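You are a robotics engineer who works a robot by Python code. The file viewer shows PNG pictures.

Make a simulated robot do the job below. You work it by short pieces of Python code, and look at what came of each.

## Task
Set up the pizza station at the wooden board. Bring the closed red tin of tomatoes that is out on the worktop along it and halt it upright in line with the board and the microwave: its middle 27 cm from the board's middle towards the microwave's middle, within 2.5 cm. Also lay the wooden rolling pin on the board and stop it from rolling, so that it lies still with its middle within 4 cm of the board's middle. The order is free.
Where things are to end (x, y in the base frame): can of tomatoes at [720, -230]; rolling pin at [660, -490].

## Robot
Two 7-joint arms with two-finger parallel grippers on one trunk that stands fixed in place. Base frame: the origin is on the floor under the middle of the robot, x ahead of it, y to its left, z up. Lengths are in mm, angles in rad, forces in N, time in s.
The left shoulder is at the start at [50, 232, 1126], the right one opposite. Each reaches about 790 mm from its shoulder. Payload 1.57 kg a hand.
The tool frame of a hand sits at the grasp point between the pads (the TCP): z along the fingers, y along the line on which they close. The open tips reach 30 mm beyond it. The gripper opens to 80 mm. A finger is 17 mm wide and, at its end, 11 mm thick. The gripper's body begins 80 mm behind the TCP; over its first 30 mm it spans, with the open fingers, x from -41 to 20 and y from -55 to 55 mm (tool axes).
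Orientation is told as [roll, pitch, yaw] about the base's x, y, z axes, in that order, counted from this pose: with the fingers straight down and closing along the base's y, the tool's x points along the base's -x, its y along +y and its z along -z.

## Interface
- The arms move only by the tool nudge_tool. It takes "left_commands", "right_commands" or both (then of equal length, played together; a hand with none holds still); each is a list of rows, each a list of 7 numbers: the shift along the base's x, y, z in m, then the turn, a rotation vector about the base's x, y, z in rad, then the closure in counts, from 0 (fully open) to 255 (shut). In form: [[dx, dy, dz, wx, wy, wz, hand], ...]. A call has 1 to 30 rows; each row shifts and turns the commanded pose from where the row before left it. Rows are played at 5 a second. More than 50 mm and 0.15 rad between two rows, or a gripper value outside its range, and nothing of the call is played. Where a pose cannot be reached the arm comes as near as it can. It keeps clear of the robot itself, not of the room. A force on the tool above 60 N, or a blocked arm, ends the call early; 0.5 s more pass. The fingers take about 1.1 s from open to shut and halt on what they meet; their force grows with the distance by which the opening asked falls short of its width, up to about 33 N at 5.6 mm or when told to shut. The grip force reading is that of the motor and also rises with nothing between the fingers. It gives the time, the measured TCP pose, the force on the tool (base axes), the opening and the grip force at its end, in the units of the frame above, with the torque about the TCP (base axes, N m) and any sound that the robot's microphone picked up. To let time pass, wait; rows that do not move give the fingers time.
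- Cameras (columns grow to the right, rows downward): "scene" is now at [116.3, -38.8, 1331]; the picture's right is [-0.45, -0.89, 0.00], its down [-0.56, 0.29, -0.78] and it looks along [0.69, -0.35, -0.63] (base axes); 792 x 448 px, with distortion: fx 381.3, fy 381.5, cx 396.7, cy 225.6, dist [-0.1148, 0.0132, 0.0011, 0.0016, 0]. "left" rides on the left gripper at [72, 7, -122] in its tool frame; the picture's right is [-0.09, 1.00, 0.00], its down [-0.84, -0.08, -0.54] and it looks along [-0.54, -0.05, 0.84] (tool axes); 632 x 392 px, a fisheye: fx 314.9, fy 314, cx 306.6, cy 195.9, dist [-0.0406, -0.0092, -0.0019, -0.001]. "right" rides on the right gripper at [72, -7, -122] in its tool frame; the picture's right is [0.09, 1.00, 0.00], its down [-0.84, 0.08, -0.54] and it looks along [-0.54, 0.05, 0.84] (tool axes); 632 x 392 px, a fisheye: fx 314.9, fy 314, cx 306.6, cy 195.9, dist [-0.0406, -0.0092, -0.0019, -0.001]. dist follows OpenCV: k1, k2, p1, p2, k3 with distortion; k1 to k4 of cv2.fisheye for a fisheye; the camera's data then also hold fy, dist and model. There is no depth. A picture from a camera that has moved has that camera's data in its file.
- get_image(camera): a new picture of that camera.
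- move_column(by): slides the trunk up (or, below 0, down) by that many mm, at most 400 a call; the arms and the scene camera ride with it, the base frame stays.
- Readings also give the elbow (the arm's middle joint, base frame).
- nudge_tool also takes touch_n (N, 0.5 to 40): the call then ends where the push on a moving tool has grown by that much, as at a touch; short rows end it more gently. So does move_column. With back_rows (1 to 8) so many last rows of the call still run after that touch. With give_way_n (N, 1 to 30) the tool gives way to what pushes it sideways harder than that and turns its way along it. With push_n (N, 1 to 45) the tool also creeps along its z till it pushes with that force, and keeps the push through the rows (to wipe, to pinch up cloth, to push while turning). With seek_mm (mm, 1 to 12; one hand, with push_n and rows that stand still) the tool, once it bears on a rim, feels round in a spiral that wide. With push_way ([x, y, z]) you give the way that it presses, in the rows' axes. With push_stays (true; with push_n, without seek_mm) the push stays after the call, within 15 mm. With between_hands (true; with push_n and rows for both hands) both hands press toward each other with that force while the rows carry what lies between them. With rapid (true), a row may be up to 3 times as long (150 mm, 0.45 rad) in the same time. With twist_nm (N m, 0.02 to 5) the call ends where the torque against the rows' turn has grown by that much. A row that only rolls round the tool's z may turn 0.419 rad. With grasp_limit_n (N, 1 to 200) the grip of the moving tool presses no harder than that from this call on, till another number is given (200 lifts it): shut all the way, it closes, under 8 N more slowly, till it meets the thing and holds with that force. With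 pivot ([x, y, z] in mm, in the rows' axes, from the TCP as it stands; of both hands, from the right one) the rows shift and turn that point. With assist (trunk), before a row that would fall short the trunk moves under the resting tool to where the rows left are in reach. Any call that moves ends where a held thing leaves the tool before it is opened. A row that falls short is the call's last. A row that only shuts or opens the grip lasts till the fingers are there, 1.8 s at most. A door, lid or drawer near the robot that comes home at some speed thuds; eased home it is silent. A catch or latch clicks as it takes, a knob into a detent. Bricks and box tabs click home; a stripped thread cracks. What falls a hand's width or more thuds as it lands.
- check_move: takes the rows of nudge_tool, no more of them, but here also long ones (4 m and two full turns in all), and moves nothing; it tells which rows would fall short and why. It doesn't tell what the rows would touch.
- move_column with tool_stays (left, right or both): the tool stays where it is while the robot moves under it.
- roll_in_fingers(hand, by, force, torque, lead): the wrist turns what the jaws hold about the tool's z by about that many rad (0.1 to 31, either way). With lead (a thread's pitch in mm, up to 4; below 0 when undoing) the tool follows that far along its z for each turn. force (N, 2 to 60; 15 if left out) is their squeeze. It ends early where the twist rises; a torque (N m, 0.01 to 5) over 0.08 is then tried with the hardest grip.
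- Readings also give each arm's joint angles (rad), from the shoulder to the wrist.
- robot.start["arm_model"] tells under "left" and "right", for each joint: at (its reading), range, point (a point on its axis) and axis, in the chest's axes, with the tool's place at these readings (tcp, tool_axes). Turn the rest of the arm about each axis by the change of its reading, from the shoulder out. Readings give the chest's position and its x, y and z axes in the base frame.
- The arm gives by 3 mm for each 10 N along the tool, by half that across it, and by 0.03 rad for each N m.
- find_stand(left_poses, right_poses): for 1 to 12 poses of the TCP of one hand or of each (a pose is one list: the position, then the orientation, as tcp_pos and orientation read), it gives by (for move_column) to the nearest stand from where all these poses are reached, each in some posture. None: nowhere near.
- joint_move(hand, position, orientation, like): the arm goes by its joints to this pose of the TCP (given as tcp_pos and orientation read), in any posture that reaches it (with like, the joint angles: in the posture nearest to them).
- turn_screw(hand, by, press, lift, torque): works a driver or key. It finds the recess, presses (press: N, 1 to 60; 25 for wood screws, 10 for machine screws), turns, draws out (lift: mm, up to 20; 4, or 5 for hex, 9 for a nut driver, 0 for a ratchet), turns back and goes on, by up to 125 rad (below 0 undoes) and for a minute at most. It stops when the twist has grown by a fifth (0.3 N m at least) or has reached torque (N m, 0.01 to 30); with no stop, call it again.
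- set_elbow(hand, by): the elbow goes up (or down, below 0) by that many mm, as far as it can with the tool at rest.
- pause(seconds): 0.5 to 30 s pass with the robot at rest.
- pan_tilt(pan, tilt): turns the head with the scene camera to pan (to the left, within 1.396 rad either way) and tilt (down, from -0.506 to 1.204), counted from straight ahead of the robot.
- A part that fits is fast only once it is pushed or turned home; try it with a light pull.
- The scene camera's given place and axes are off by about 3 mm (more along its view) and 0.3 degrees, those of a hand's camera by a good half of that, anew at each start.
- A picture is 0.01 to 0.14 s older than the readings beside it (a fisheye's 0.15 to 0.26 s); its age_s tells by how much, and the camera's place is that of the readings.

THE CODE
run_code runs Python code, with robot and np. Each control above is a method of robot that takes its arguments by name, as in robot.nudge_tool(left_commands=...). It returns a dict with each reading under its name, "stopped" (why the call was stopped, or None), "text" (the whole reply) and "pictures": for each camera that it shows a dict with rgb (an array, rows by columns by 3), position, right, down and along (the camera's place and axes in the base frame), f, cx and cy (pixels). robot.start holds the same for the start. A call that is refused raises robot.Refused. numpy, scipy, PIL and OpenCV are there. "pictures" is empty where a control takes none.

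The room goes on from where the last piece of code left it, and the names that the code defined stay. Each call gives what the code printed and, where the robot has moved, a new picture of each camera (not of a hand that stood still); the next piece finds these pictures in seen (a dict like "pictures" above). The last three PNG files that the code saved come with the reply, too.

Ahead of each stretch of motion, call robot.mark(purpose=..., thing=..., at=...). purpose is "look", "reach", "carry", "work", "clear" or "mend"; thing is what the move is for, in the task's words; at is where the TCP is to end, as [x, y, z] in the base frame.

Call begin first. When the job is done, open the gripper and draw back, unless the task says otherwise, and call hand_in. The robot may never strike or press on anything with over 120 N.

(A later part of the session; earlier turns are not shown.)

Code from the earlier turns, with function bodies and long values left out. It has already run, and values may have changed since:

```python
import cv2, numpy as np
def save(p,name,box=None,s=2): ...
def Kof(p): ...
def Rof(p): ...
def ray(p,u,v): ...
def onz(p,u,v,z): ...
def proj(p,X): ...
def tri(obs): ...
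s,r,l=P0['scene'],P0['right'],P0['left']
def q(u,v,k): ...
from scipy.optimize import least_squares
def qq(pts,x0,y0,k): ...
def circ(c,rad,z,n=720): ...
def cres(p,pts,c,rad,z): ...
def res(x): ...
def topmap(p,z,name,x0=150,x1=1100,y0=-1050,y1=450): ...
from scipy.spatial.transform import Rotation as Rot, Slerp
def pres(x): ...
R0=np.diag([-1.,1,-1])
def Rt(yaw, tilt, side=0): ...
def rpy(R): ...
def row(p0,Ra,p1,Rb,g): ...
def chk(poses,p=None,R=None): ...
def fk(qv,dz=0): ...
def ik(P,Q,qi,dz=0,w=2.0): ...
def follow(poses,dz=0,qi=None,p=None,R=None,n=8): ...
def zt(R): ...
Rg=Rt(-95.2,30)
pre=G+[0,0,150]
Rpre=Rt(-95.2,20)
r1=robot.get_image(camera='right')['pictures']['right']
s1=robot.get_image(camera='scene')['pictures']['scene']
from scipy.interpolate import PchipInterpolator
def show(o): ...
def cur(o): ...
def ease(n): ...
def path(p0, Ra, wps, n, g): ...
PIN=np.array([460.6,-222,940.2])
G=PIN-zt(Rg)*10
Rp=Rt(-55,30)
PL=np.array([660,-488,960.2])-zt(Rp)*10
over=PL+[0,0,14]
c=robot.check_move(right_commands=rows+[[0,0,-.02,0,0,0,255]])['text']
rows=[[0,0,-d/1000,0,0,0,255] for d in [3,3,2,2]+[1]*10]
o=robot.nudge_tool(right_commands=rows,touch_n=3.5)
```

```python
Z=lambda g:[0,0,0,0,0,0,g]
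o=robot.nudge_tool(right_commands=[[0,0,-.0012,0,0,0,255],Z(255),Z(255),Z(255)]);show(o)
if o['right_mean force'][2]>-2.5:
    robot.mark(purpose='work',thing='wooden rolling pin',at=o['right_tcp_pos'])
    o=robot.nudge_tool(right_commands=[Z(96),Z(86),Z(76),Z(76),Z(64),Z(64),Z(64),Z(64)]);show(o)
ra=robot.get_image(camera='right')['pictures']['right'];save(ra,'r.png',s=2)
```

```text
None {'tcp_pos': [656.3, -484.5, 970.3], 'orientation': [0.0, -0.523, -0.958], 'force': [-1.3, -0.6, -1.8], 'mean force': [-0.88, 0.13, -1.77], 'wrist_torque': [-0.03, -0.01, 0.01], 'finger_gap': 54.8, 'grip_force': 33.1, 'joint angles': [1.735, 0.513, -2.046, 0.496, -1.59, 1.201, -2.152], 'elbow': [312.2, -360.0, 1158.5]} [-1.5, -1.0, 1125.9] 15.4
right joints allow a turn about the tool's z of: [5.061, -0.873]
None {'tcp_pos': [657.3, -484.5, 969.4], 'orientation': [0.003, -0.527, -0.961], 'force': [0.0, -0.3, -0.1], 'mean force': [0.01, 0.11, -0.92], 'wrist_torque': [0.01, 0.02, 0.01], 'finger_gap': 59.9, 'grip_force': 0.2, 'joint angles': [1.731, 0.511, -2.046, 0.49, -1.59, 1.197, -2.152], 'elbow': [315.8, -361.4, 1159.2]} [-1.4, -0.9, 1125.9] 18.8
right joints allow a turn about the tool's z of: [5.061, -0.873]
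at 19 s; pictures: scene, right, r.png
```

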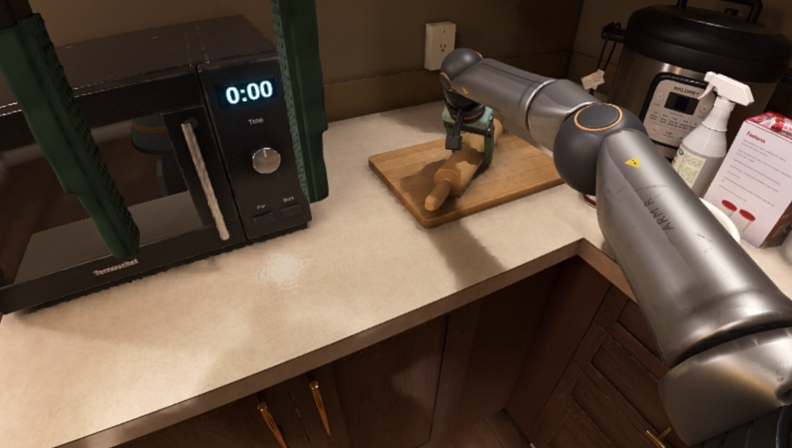

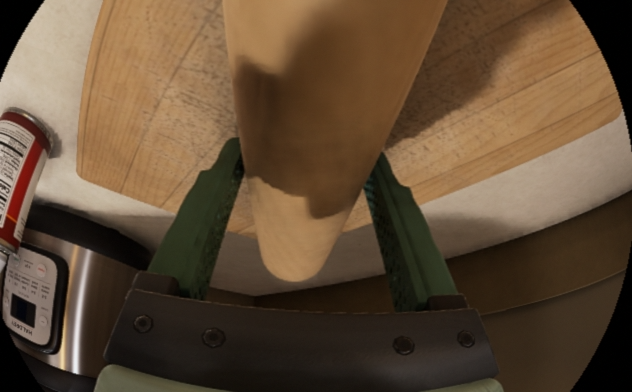

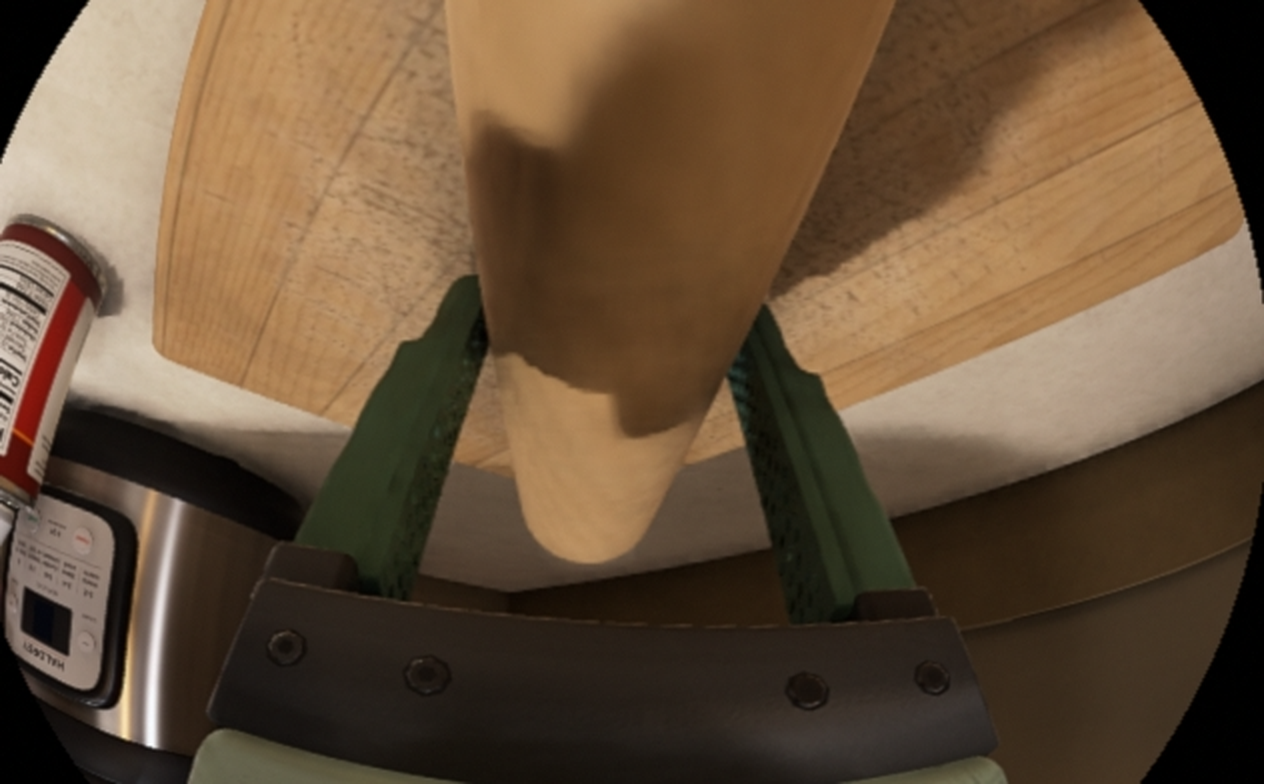

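```python
tsil=[(s1,qq([(268,215),(200,410),(133,605),(690,325),(635,455),(572,600)],570,130,10)),
      (r1,qq([(186,215),(174,420),(161,640),(553,230),(556,420),(558,640)],275,235,10)),
      (r,qq([(405,222),(340,310),(280,390),(520,570),(580,470)],30,160,6)),
      (l,qq([(350,255),(280,335),(205,415),(345,605),(420,510),(485,425)],0,160,8)),
      (ra,qq([(97,320),(70,390),(44,470)],0,0,2))]
def tres(x,sl=None):
    out=[]
    for p,pts in (sl or tsil):
        for t in pts:
            o_,d=ray(p,*t);n=np.cross(d,[0,0,1]);n/=np.linalg.norm(n);out.append(abs((np.r_[x[:2],0]-o_)@n)-x[2])
    return out
f=least_squares(tres,[465,-669,37]);print(f.x,np.round(f.fun,1))
T=np.r_[f.x[:2],968];Rtin=Rt(-80,36);tpre=T-zt(Rtin)*90
p,R=cur(o)
n=16
rows=[Z(40)]+path(p,Rp,[(p+[-3,4,35],Rp),(p+[-12,5,68],Rp),(tpre+[45,50,16],Rt(-76,35)),(tpre,Rtin)],n,[25,10]+[0]*(n-2))
c=robot.check_move(right_commands=rows)['text'];print(c,tpre)
if 'every row' in c and np.linalg.norm(T[:2]-[465,-669])<10:
    robot.mark(purpose='clear',thing='wooden rolling pin',at=p.round().tolist())
    o=robot.nudge_tool(right_commands=rows[:1])
    robot.mark(purpose='reach',thing='closed red tin of tomatoes',at=T.round().tolist())
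    o=robot.nudge_tool(right_commands=rows[1:]);show(o)
    r3=robot.get_image(camera='right')['pictures']['right'];save(r3,'r.png',(170,60,470,330),4)
```

```text
[ 464.31936143 -665.94394708   36.71117555] [ 2.   2.3  2.2 -0.7 -0.9 -1.2  1.   0.9  1.  -2.5 -1.9 -1.5  4.   2.3
  1.6 -1.6 -1.7 -1.8 -3.2 -2.5  1.   1.  -0.4  0.7  0.5 -0.8]
every row is in reach [ 455.13325601 -613.84695446 1040.81152949]
None {'tcp_pos': [454.0, -613.2, 1039.3], 'orientation': [0.0, -0.625, -1.394], 'force': [0.2, -0.3, -0.1], 'wrist_torque': [0.01, 0.02, 0.0], 'finger_gap': 79.6, 'grip_force': 0.0, 'joint angles': [2.217, 1.225, -2.157, 1.389, -1.998, 1.583, -1.665], 'elbow': [148.3, -503.3, 1188.3]} [-1.4, -0.9, 1126.4] 22.8
right joints allow a turn about the tool's z of: [4.712, -1.396]
at 23 s; pictures: scene, right, r.png
```

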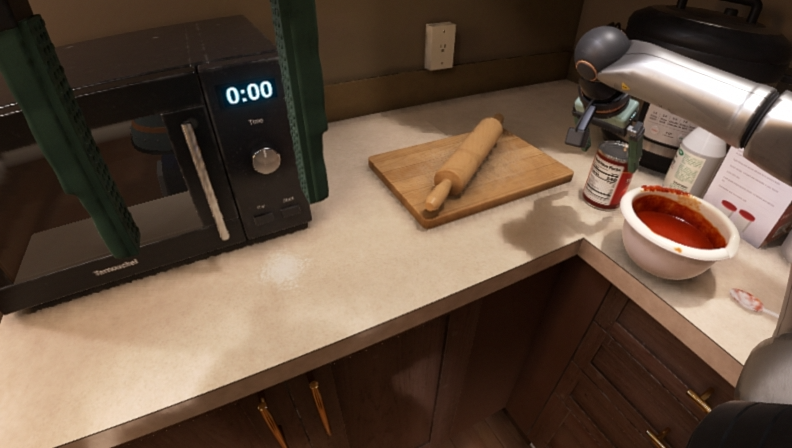

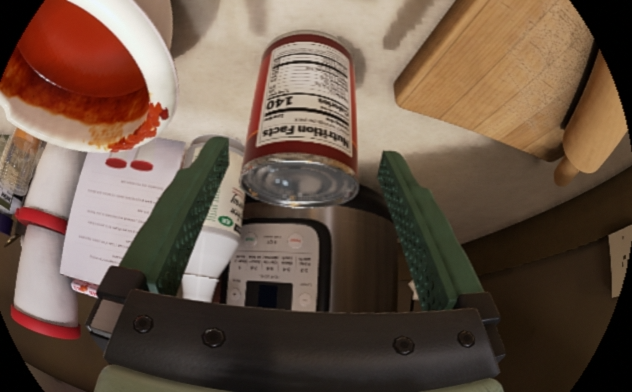

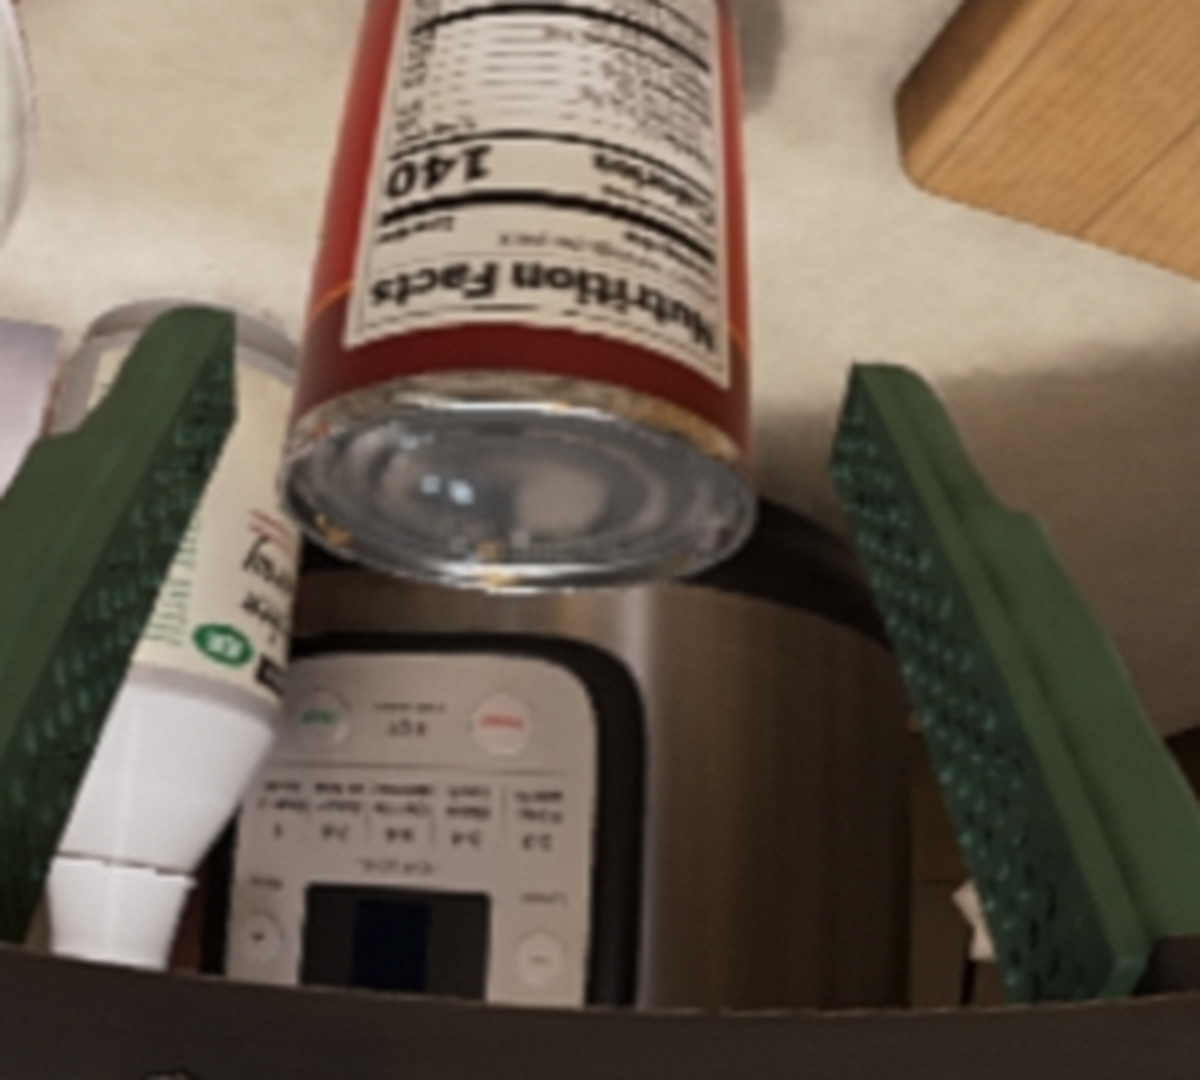

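```python
s3=seen['scene']
p,R=cur(o);Mt=R.as_matrix()@R0
def topx(uv): return ((uv-[170,60]+.5)*4-.5).round()
print('predicted tip corners',topx(proj(r3,[p+Mt@[sx,sy,30] for sy in(-40,40) for sx in(8.5,-8.5)])))
for uv in qq([(233,312),(238,412),(853,364),(830,463)],170,60,4):
    oo,d=ray(r3,*uv);oo=Mt.T@(oo-p);d=Mt.T@d;print('tip in tool',(oo+d*(30-oo[2])/d[2]).round(1))
sl=[(r3,qq([(366,5),(340,130),(315,260),(296,390),(738,60),(743,180),(748,300),(751,420)],170,60,4))]
top3=qq([(279,478),(300,535),(380,573),(500,592),(620,589),(720,562),(757,510),(725,458),(640,420),(520,400),(400,406),(320,433)],170,60,4)
bot3=[(272,38),(290,31),(310,29.5),(330,33),(348,42)]
f=least_squares(lambda x:np.r_[np.array(tres(x,sl))*2,cres(r3,top3,x,x[4],x[3]),cres(r3,bot3,x,x[4],913)],[464,-666,36.7,1020,37.5],diff_step=1e-4)
print(f.x,np.round(f.fun,1));print('tin in tool',Mt.T@(np.r_[f.x[:2],968]-p))
f2=least_squares(lambda x:np.r_[np.array(tres(x,sl))*5,tres(x)],[464,-666,36.7]);print(f2.x,Mt.T@(np.r_[f2.x[:2],968]-p))
save(r3,'r.png',(235,15,385,115),7)
```

```text
predicted tip corners [[240. 303.]
 [243. 418.]
 [847. 354.]
 [823. 464.]]
tip in tool [  7.2 -41.   30. ]
tip in tool [ -7.6 -40.6  30. ]
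tip in tool [ 7.1 41.  30. ]
tip in tool [-8.2 40.9 30. ]
[ 461.42083401 -662.47933284   36.08976872 1020.57646247   37.11324844] [ 0.3  0.4  0.5 -0.5 -0.1 -0.4 -0.2 -0.1  1.2  1.1  0.8  0.2  0.4  0.1
  0.6  0.5  0.5  0.4  0.1  0.7  0.6  0.9  1.2  0.1  2.4]
tin in tool [ 1.31823051 -1.36192923 86.96906829]
[ 462.07060587 -665.03227397   36.6510879 ] [-0.81251519 -1.17128887 88.50636816]
at 23 s; pictures: r.png
```

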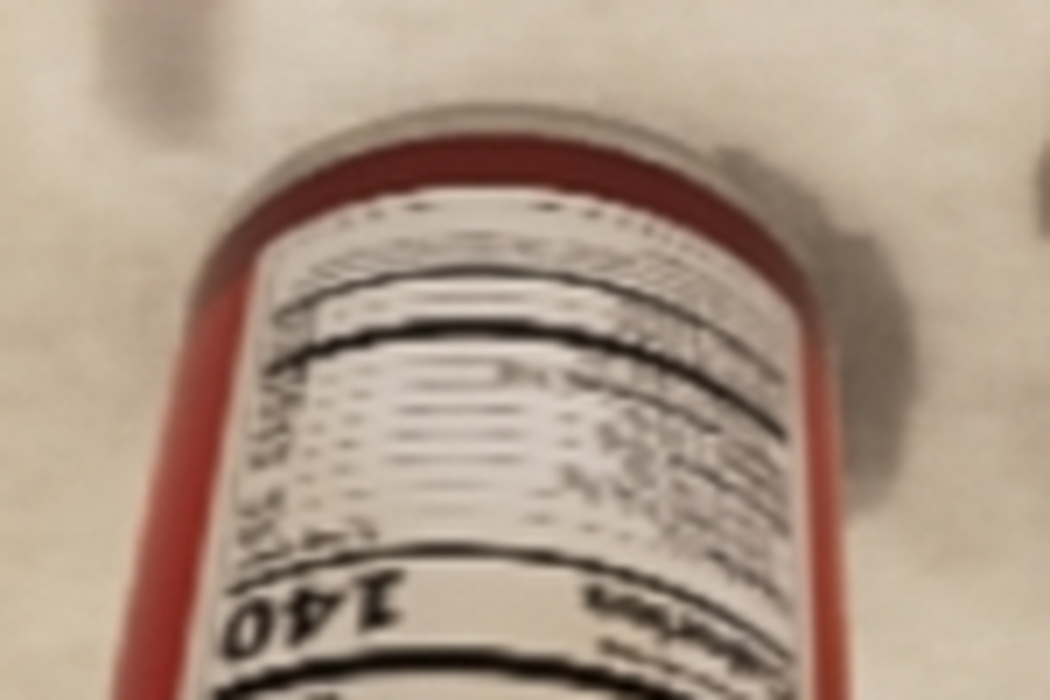

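```python
T=np.array([461.8,-664.3,967.])
rows=path(p,R,[(T,R)],8,0)
o=robot.nudge_tool(right_commands=rows);show(o)
if not o['stopped'] and np.linalg.norm(o['right_force'])<3 and np.linalg.norm(cur(o)[0]-T)<4:
    o=robot.nudge_tool(right_commands=[Z(255)]);show(o)
```

```text
None {'tcp_pos': [463.4, -664.9, 968.0], 'orientation': [0.0, -0.627, -1.395], 'force': [0.2, 0.4, -0.3], 'wrist_torque': [0.03, 0.02, 0.03], 'finger_gap': 79.6, 'grip_force': 0.0, 'joint angles': [1.984, 1.229, -2.121, 1.204, -2.009, 1.347, -1.716], 'elbow': [161.0, -501.7, 1164.5]} [-1.4, -0.9, 1126.1] 24.7
right joints allow a turn about the tool's z of: [4.712, -1.222]
None {'tcp_pos': [463.5, -664.9, 967.9], 'orientation': [0.002, -0.627, -1.395], 'force': [0.2, -1.1, -0.4], 'mean force': [0.58, 0.25, -0.02], 'wrist_torque': [0.05, 0.01, -0.02], 'finger_gap': 74.1, 'grip_force': 33.0, 'joint angles': [1.984, 1.23, -2.121, 1.204, -2.009, 1.346, -1.716], 'elbow': [161.0, -501.7, 1164.5]} [-1.5, -0.9, 1126.1] 25.6
right joints allow a turn about the tool's z of: [4.712, -1.222]
at 26 s; pictures: scene, right
```

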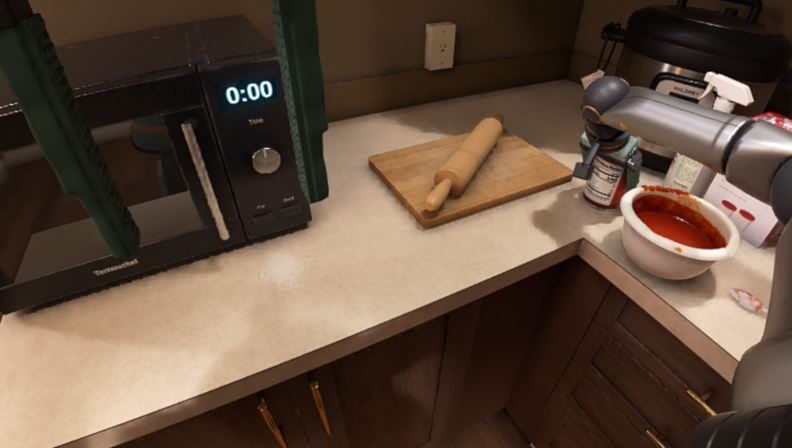

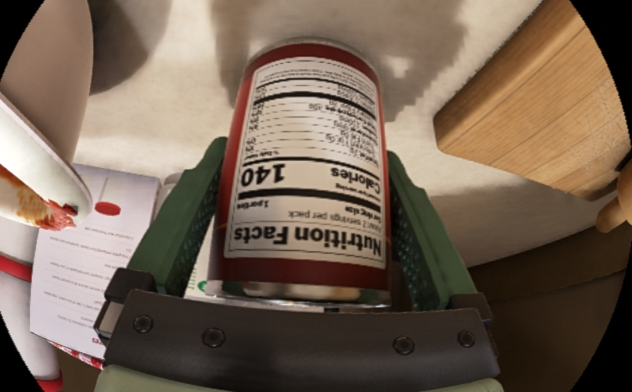

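```python
r4=seen['right']
p,R=cur(o);z=p[2]+0.7;pT=p.copy()
Y=lambda d:Rot.from_euler('z',d,degrees=True)*R
A=np.array([461,-350,z]);RA=Y(42)
rowsA=path(p,R,[([463.5,-655,z],Y(0)),([463,-560,z],Y(8)),(A,RA)],20,255)
GOAL=np.array([720,-227,z]);RB=Y(82)
rowsB=path(A,RA,[([463,-295,z],Y(52)),([487,-247,z],Y(64)),([545,-226,z],Y(76)),([620,-226,z],RB),(GOAL,RB)],24,255)
c=robot.check_move(right_commands=rowsA+path(A,RA,[([463,-295,z],Y(52)),([487,-247,z],Y(64)),([545,-226,z],Y(76)),([620,-226,z],RB),(GOAL,RB)],10,255))['text'];print(c)
if 'every row' in c:
    robot.mark(purpose='carry',thing='closed red tin of tomatoes',at=GOAL.round().tolist())
    o=robot.nudge_tool(right_commands=rowsA);show(o)
```

```text
every row is in reach
None {'tcp_pos': [460.9, -350.8, 968.3], 'orientation': [0.003, -0.627, -0.667], 'force': [-0.3, -0.6, -2.6], 'wrist_torque': [-0.02, -0.06, -0.04], 'finger_gap': 74.1, 'grip_force': 32.8, 'joint angles': [2.033, 1.129, -2.061, 2.129, -2.072, 1.464, -1.449], 'elbow': [179.7, -490.7, 1181.0]} [-0.4, -0.9, 1124.9] 29.9
right joints allow a turn about the tool's z of: [4.538, -1.571]
at 30 s; pictures: scene, right
```

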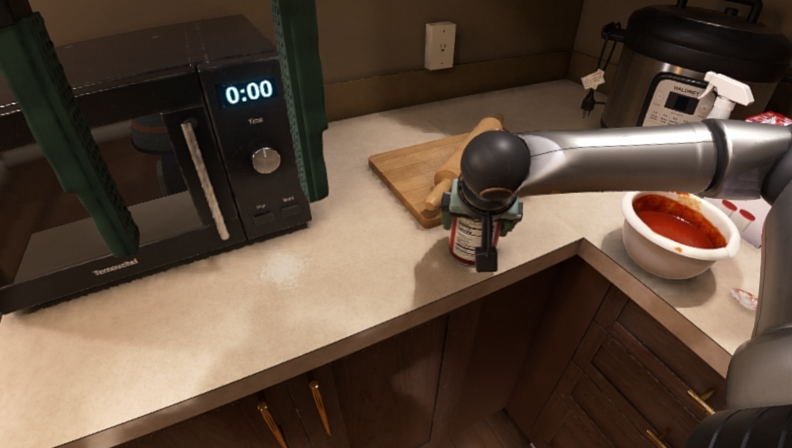

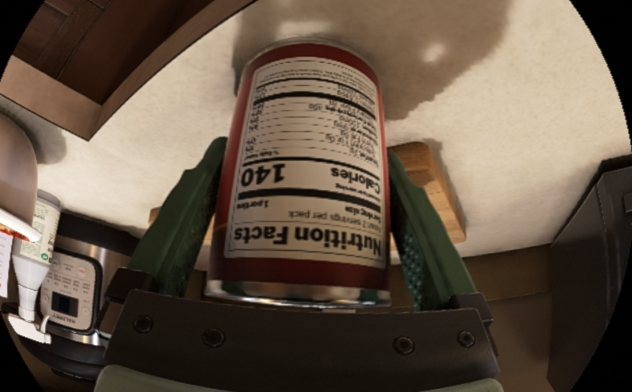

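```python
tip=onz(s3,431,206,960);print('pin handle end',tip)
wpsB=[([459,-295,z],Y(52)),([484,-244,z],Y(64)),([545,-223,z],Y(76)),([620,-225,z],RB),(GOAL,RB)]
rowsB=path(A,RA,wpsB,24,255)
pp=A.copy();RR=RA;dm=[]
for w in rowsB:
    pp=pp+np.array(w[:3])*1000;RR=Rot.from_rotvec(w[3:6])*RR
    pts=np.array([pp+RR.as_matrix()@R0@[sx,sy,sz] for sx in(-9,9) for sy in(-53,53) for sz in(30,10,-10,-30)])
    dm.append(min(np.linalg.norm((pts-tip)[:,:2],axis=1).min(),np.linalg.norm((pp-tip)[:2])-38))
print(np.round(dm))
if min(dm)>20:
    o=robot.nudge_tool(right_commands=rowsB+[[0,0,-.0007,0,0,0,255]]);show(o)
```

```text
pin handle end [ 542.94881883 -318.50367459  960.        ]
[ 30.  31.  34.  41.  46.  48.  52.  55.  54.  41.  36.  43.  43.  47.
  60.  77.  94. 110. 124. 136. 146. 153. 157. 159.]
None {'tcp_pos': [719.3, -226.8, 969.1], 'orientation': [0.0, -0.625, 0.033], 'force': [1.1, 0.1, -0.1], 'wrist_torque': [0.04, 0.03, 0.03], 'finger_gap': 74.1, 'grip_force': 33.1, 'joint angles': [1.705, 0.393, -1.847, 0.831, -1.6, 0.916, -2.662], 'elbow': [327.0, -324.8, 1157.0]} [1.0, 1.1, 1124.6] 35.2
right joints allow a turn about the tool's z of: [5.585, -0.349]
at 35 s; pictures: scene, right
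```

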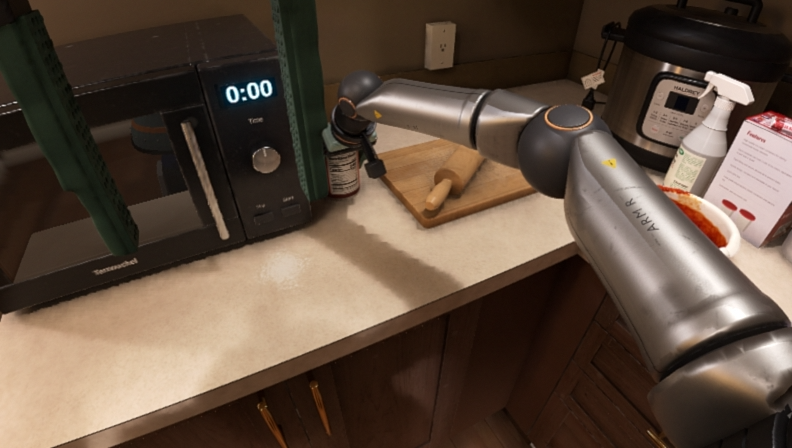

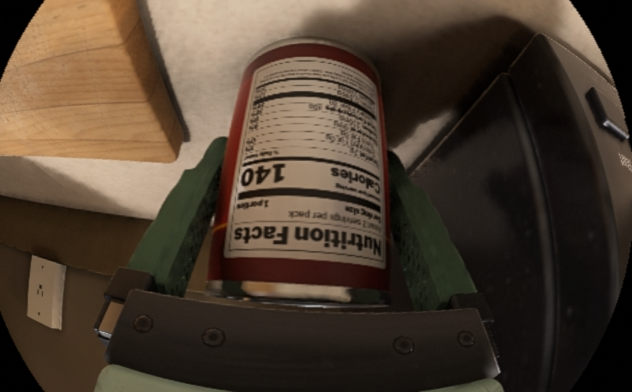

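```python
p,R=cur(o);back=p-zt(R)*200
rows=path(p,R,[(back,R)],14,0)
print(robot.check_move(right_commands=rows)['text'])
robot.mark(purpose='clear',thing='closed red tin of tomatoes',at=back.round().tolist())
o=robot.nudge_tool(right_commands=[Z(0)]);show(o)
if o['right_finger_gap']>79:
    o=robot.nudge_tool(right_commands=rows);show(o)
s5=robot.get_image(camera='scene')['pictures']['scene'];r5=robot.get_image(camera='right')['pictures']['right']
save(s5,'s.png',(290,90,590,240),5);save(r5,'r.png',s=2.5)
```

```text
every row is in reach
None {'tcp_pos': [719.0, -226.0, 968.3], 'orientation': [0.0, -0.625, 0.033], 'force': [-0.2, -0.4, 0.2], 'mean force': [0.39, -0.09, -0.16], 'wrist_torque': [0.02, 0.0, 0.02], 'finger_gap': 80.1, 'grip_force': 0.1, 'joint angles': [1.707, 0.396, -1.848, 0.838, -1.602, 0.916, -2.656], 'elbow': [327.0, -327.1, 1155.5]} [0.9, 1.1, 1124.6] 35.8
right joints allow a turn about the tool's z of: [5.585, -0.349]
None {'tcp_pos': [601.2, -230.2, 1130.9], 'orientation': [0.0, -0.625, 0.033], 'force': [-0.4, -1.3, 0.5], 'wrist_torque': [0.02, -0.03, -0.01], 'finger_gap': 80.1, 'grip_force': 0.0, 'joint angles': [2.121, 0.696, -1.822, 1.438, -1.574, 1.251, -2.421], 'elbow': [256.0, -405.0, 1244.8]} [-0.2, -0.1, 1126.7] 39.1
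right joints allow a turn about the tool's z of: [5.411, -0.524]
at 39 s; pictures: scene, right, s.png, r.png
```

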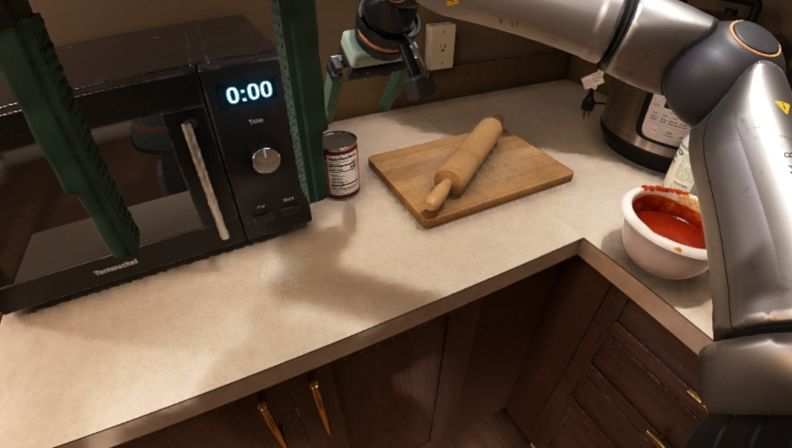

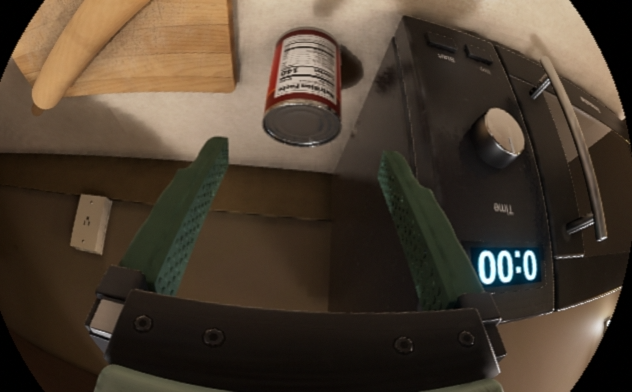

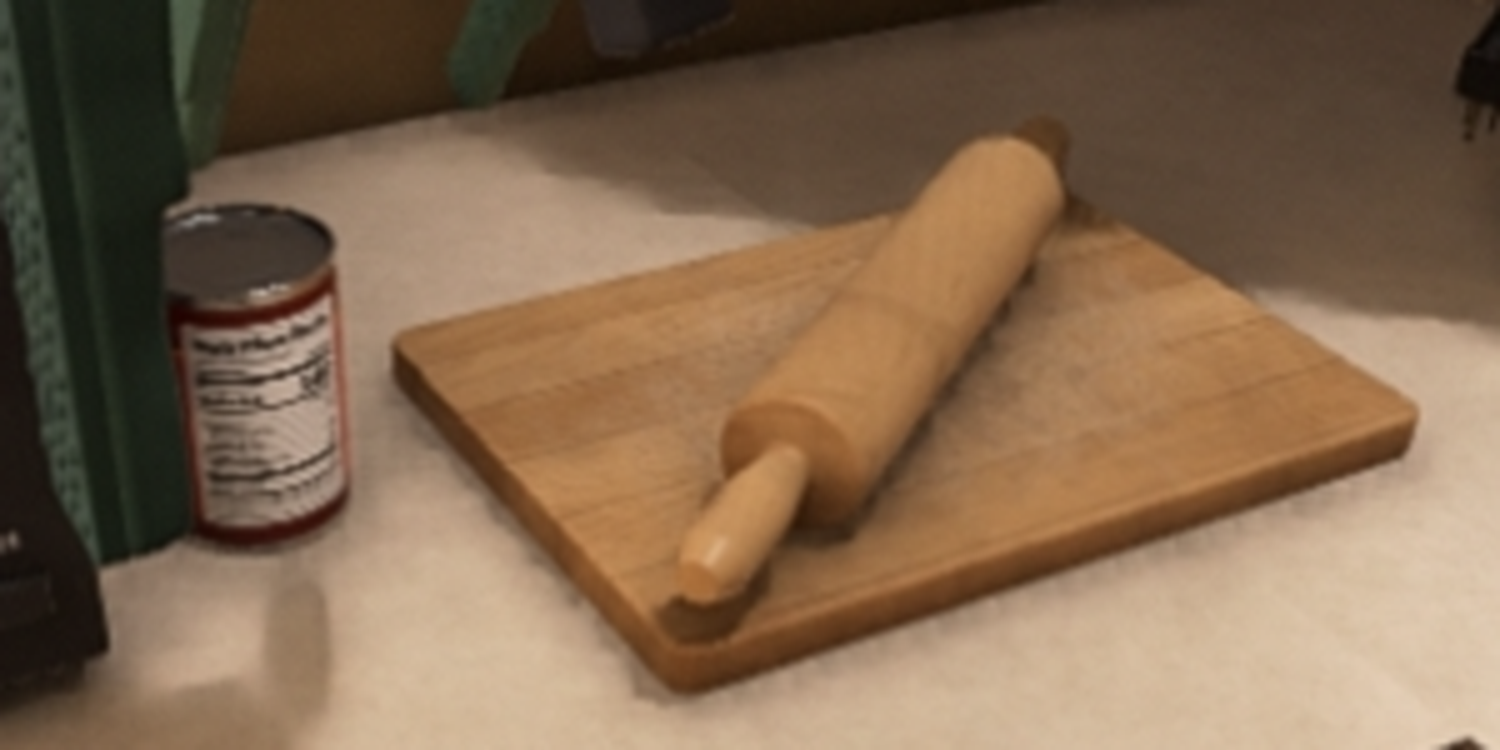

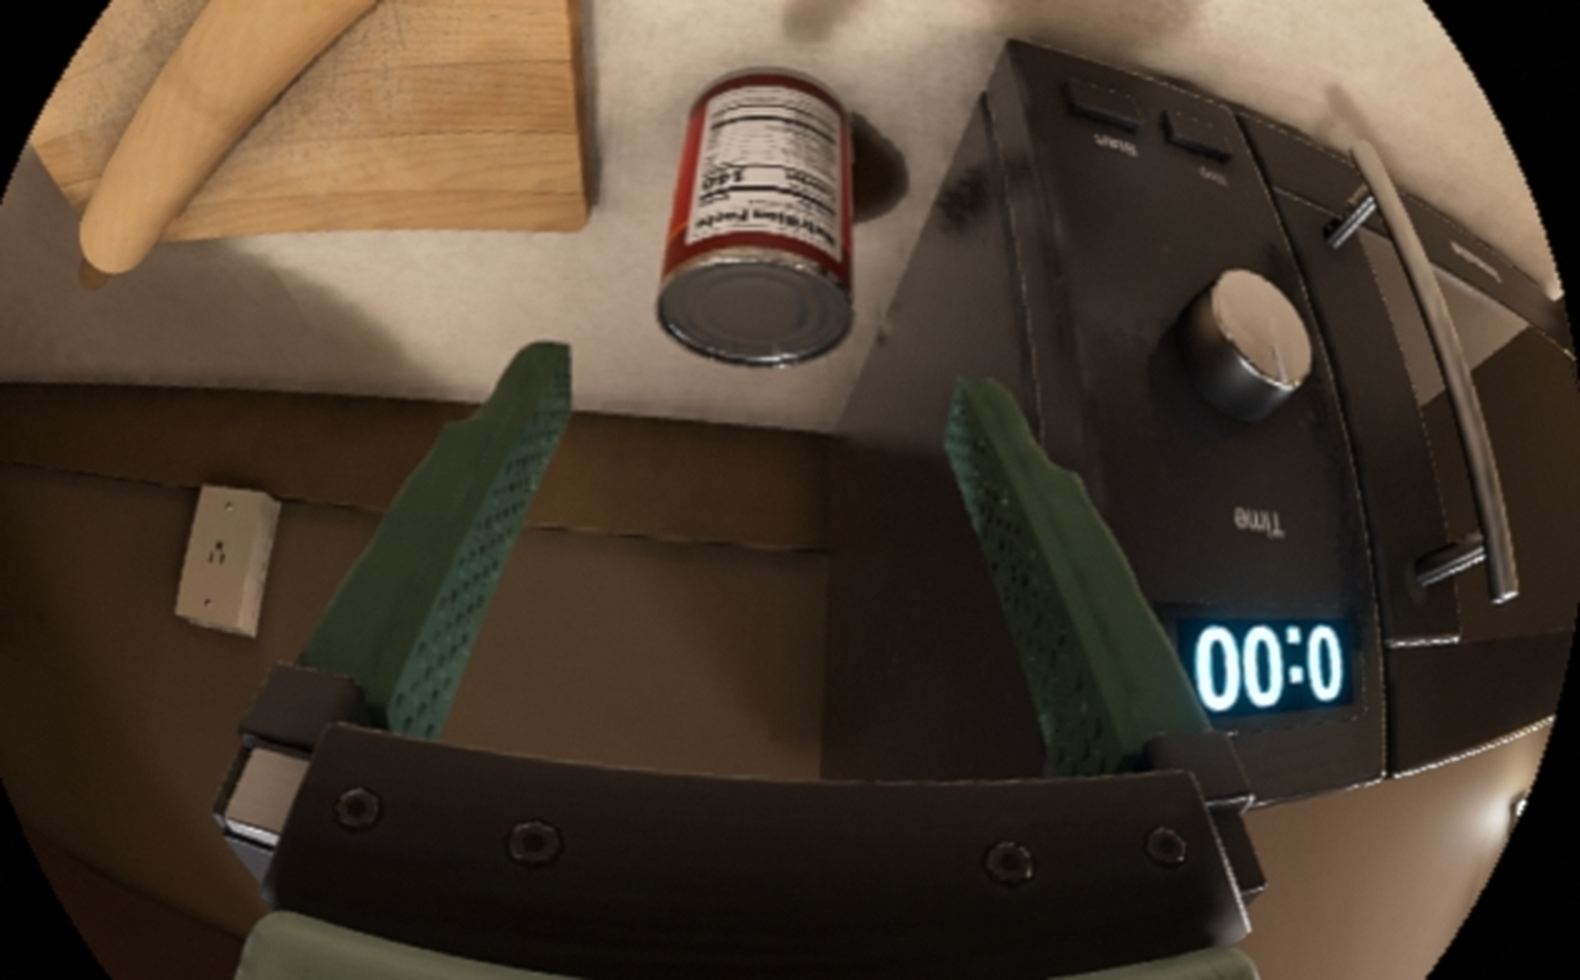

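```python
g=lambda u,v,z:onz(s5,*qq([(u,v)],290,90,5)[0],z)
tin_s=g(246,250,1021);tin_r=onz(r5,*q(755,313,2.5),1021)
pinm=(g(698,580,960)+g(1048,133,960))/2
bm=(g(390,338,933)+g(1422,410,933))/2
print('tin',tin_s.round(),tin_r.round(),'pin',pinm.round(),'board',bm.round())
print('tin-board',np.linalg.norm((tin_s-bm)[:2]),'pin-board',np.linalg.norm((pinm-bm)[:2]))
print('pin handle end then/now',tip.round(),g(705,582,960).round())
```

```text
tin [ 722. -229. 1021.] [ 713. -228. 1021.] pin [ 666. -488.  960.] board [ 665. -488.  933.]
tin-board 265.0803249126204 pin-board 0.8263254419608808
pin handle end then/now [ 543. -319.  960.] [ 543. -318.  960.]
at 39 s; pictures: none, as the robot has not moved
```

Request:
hand_in()

```text
Handed in.
```

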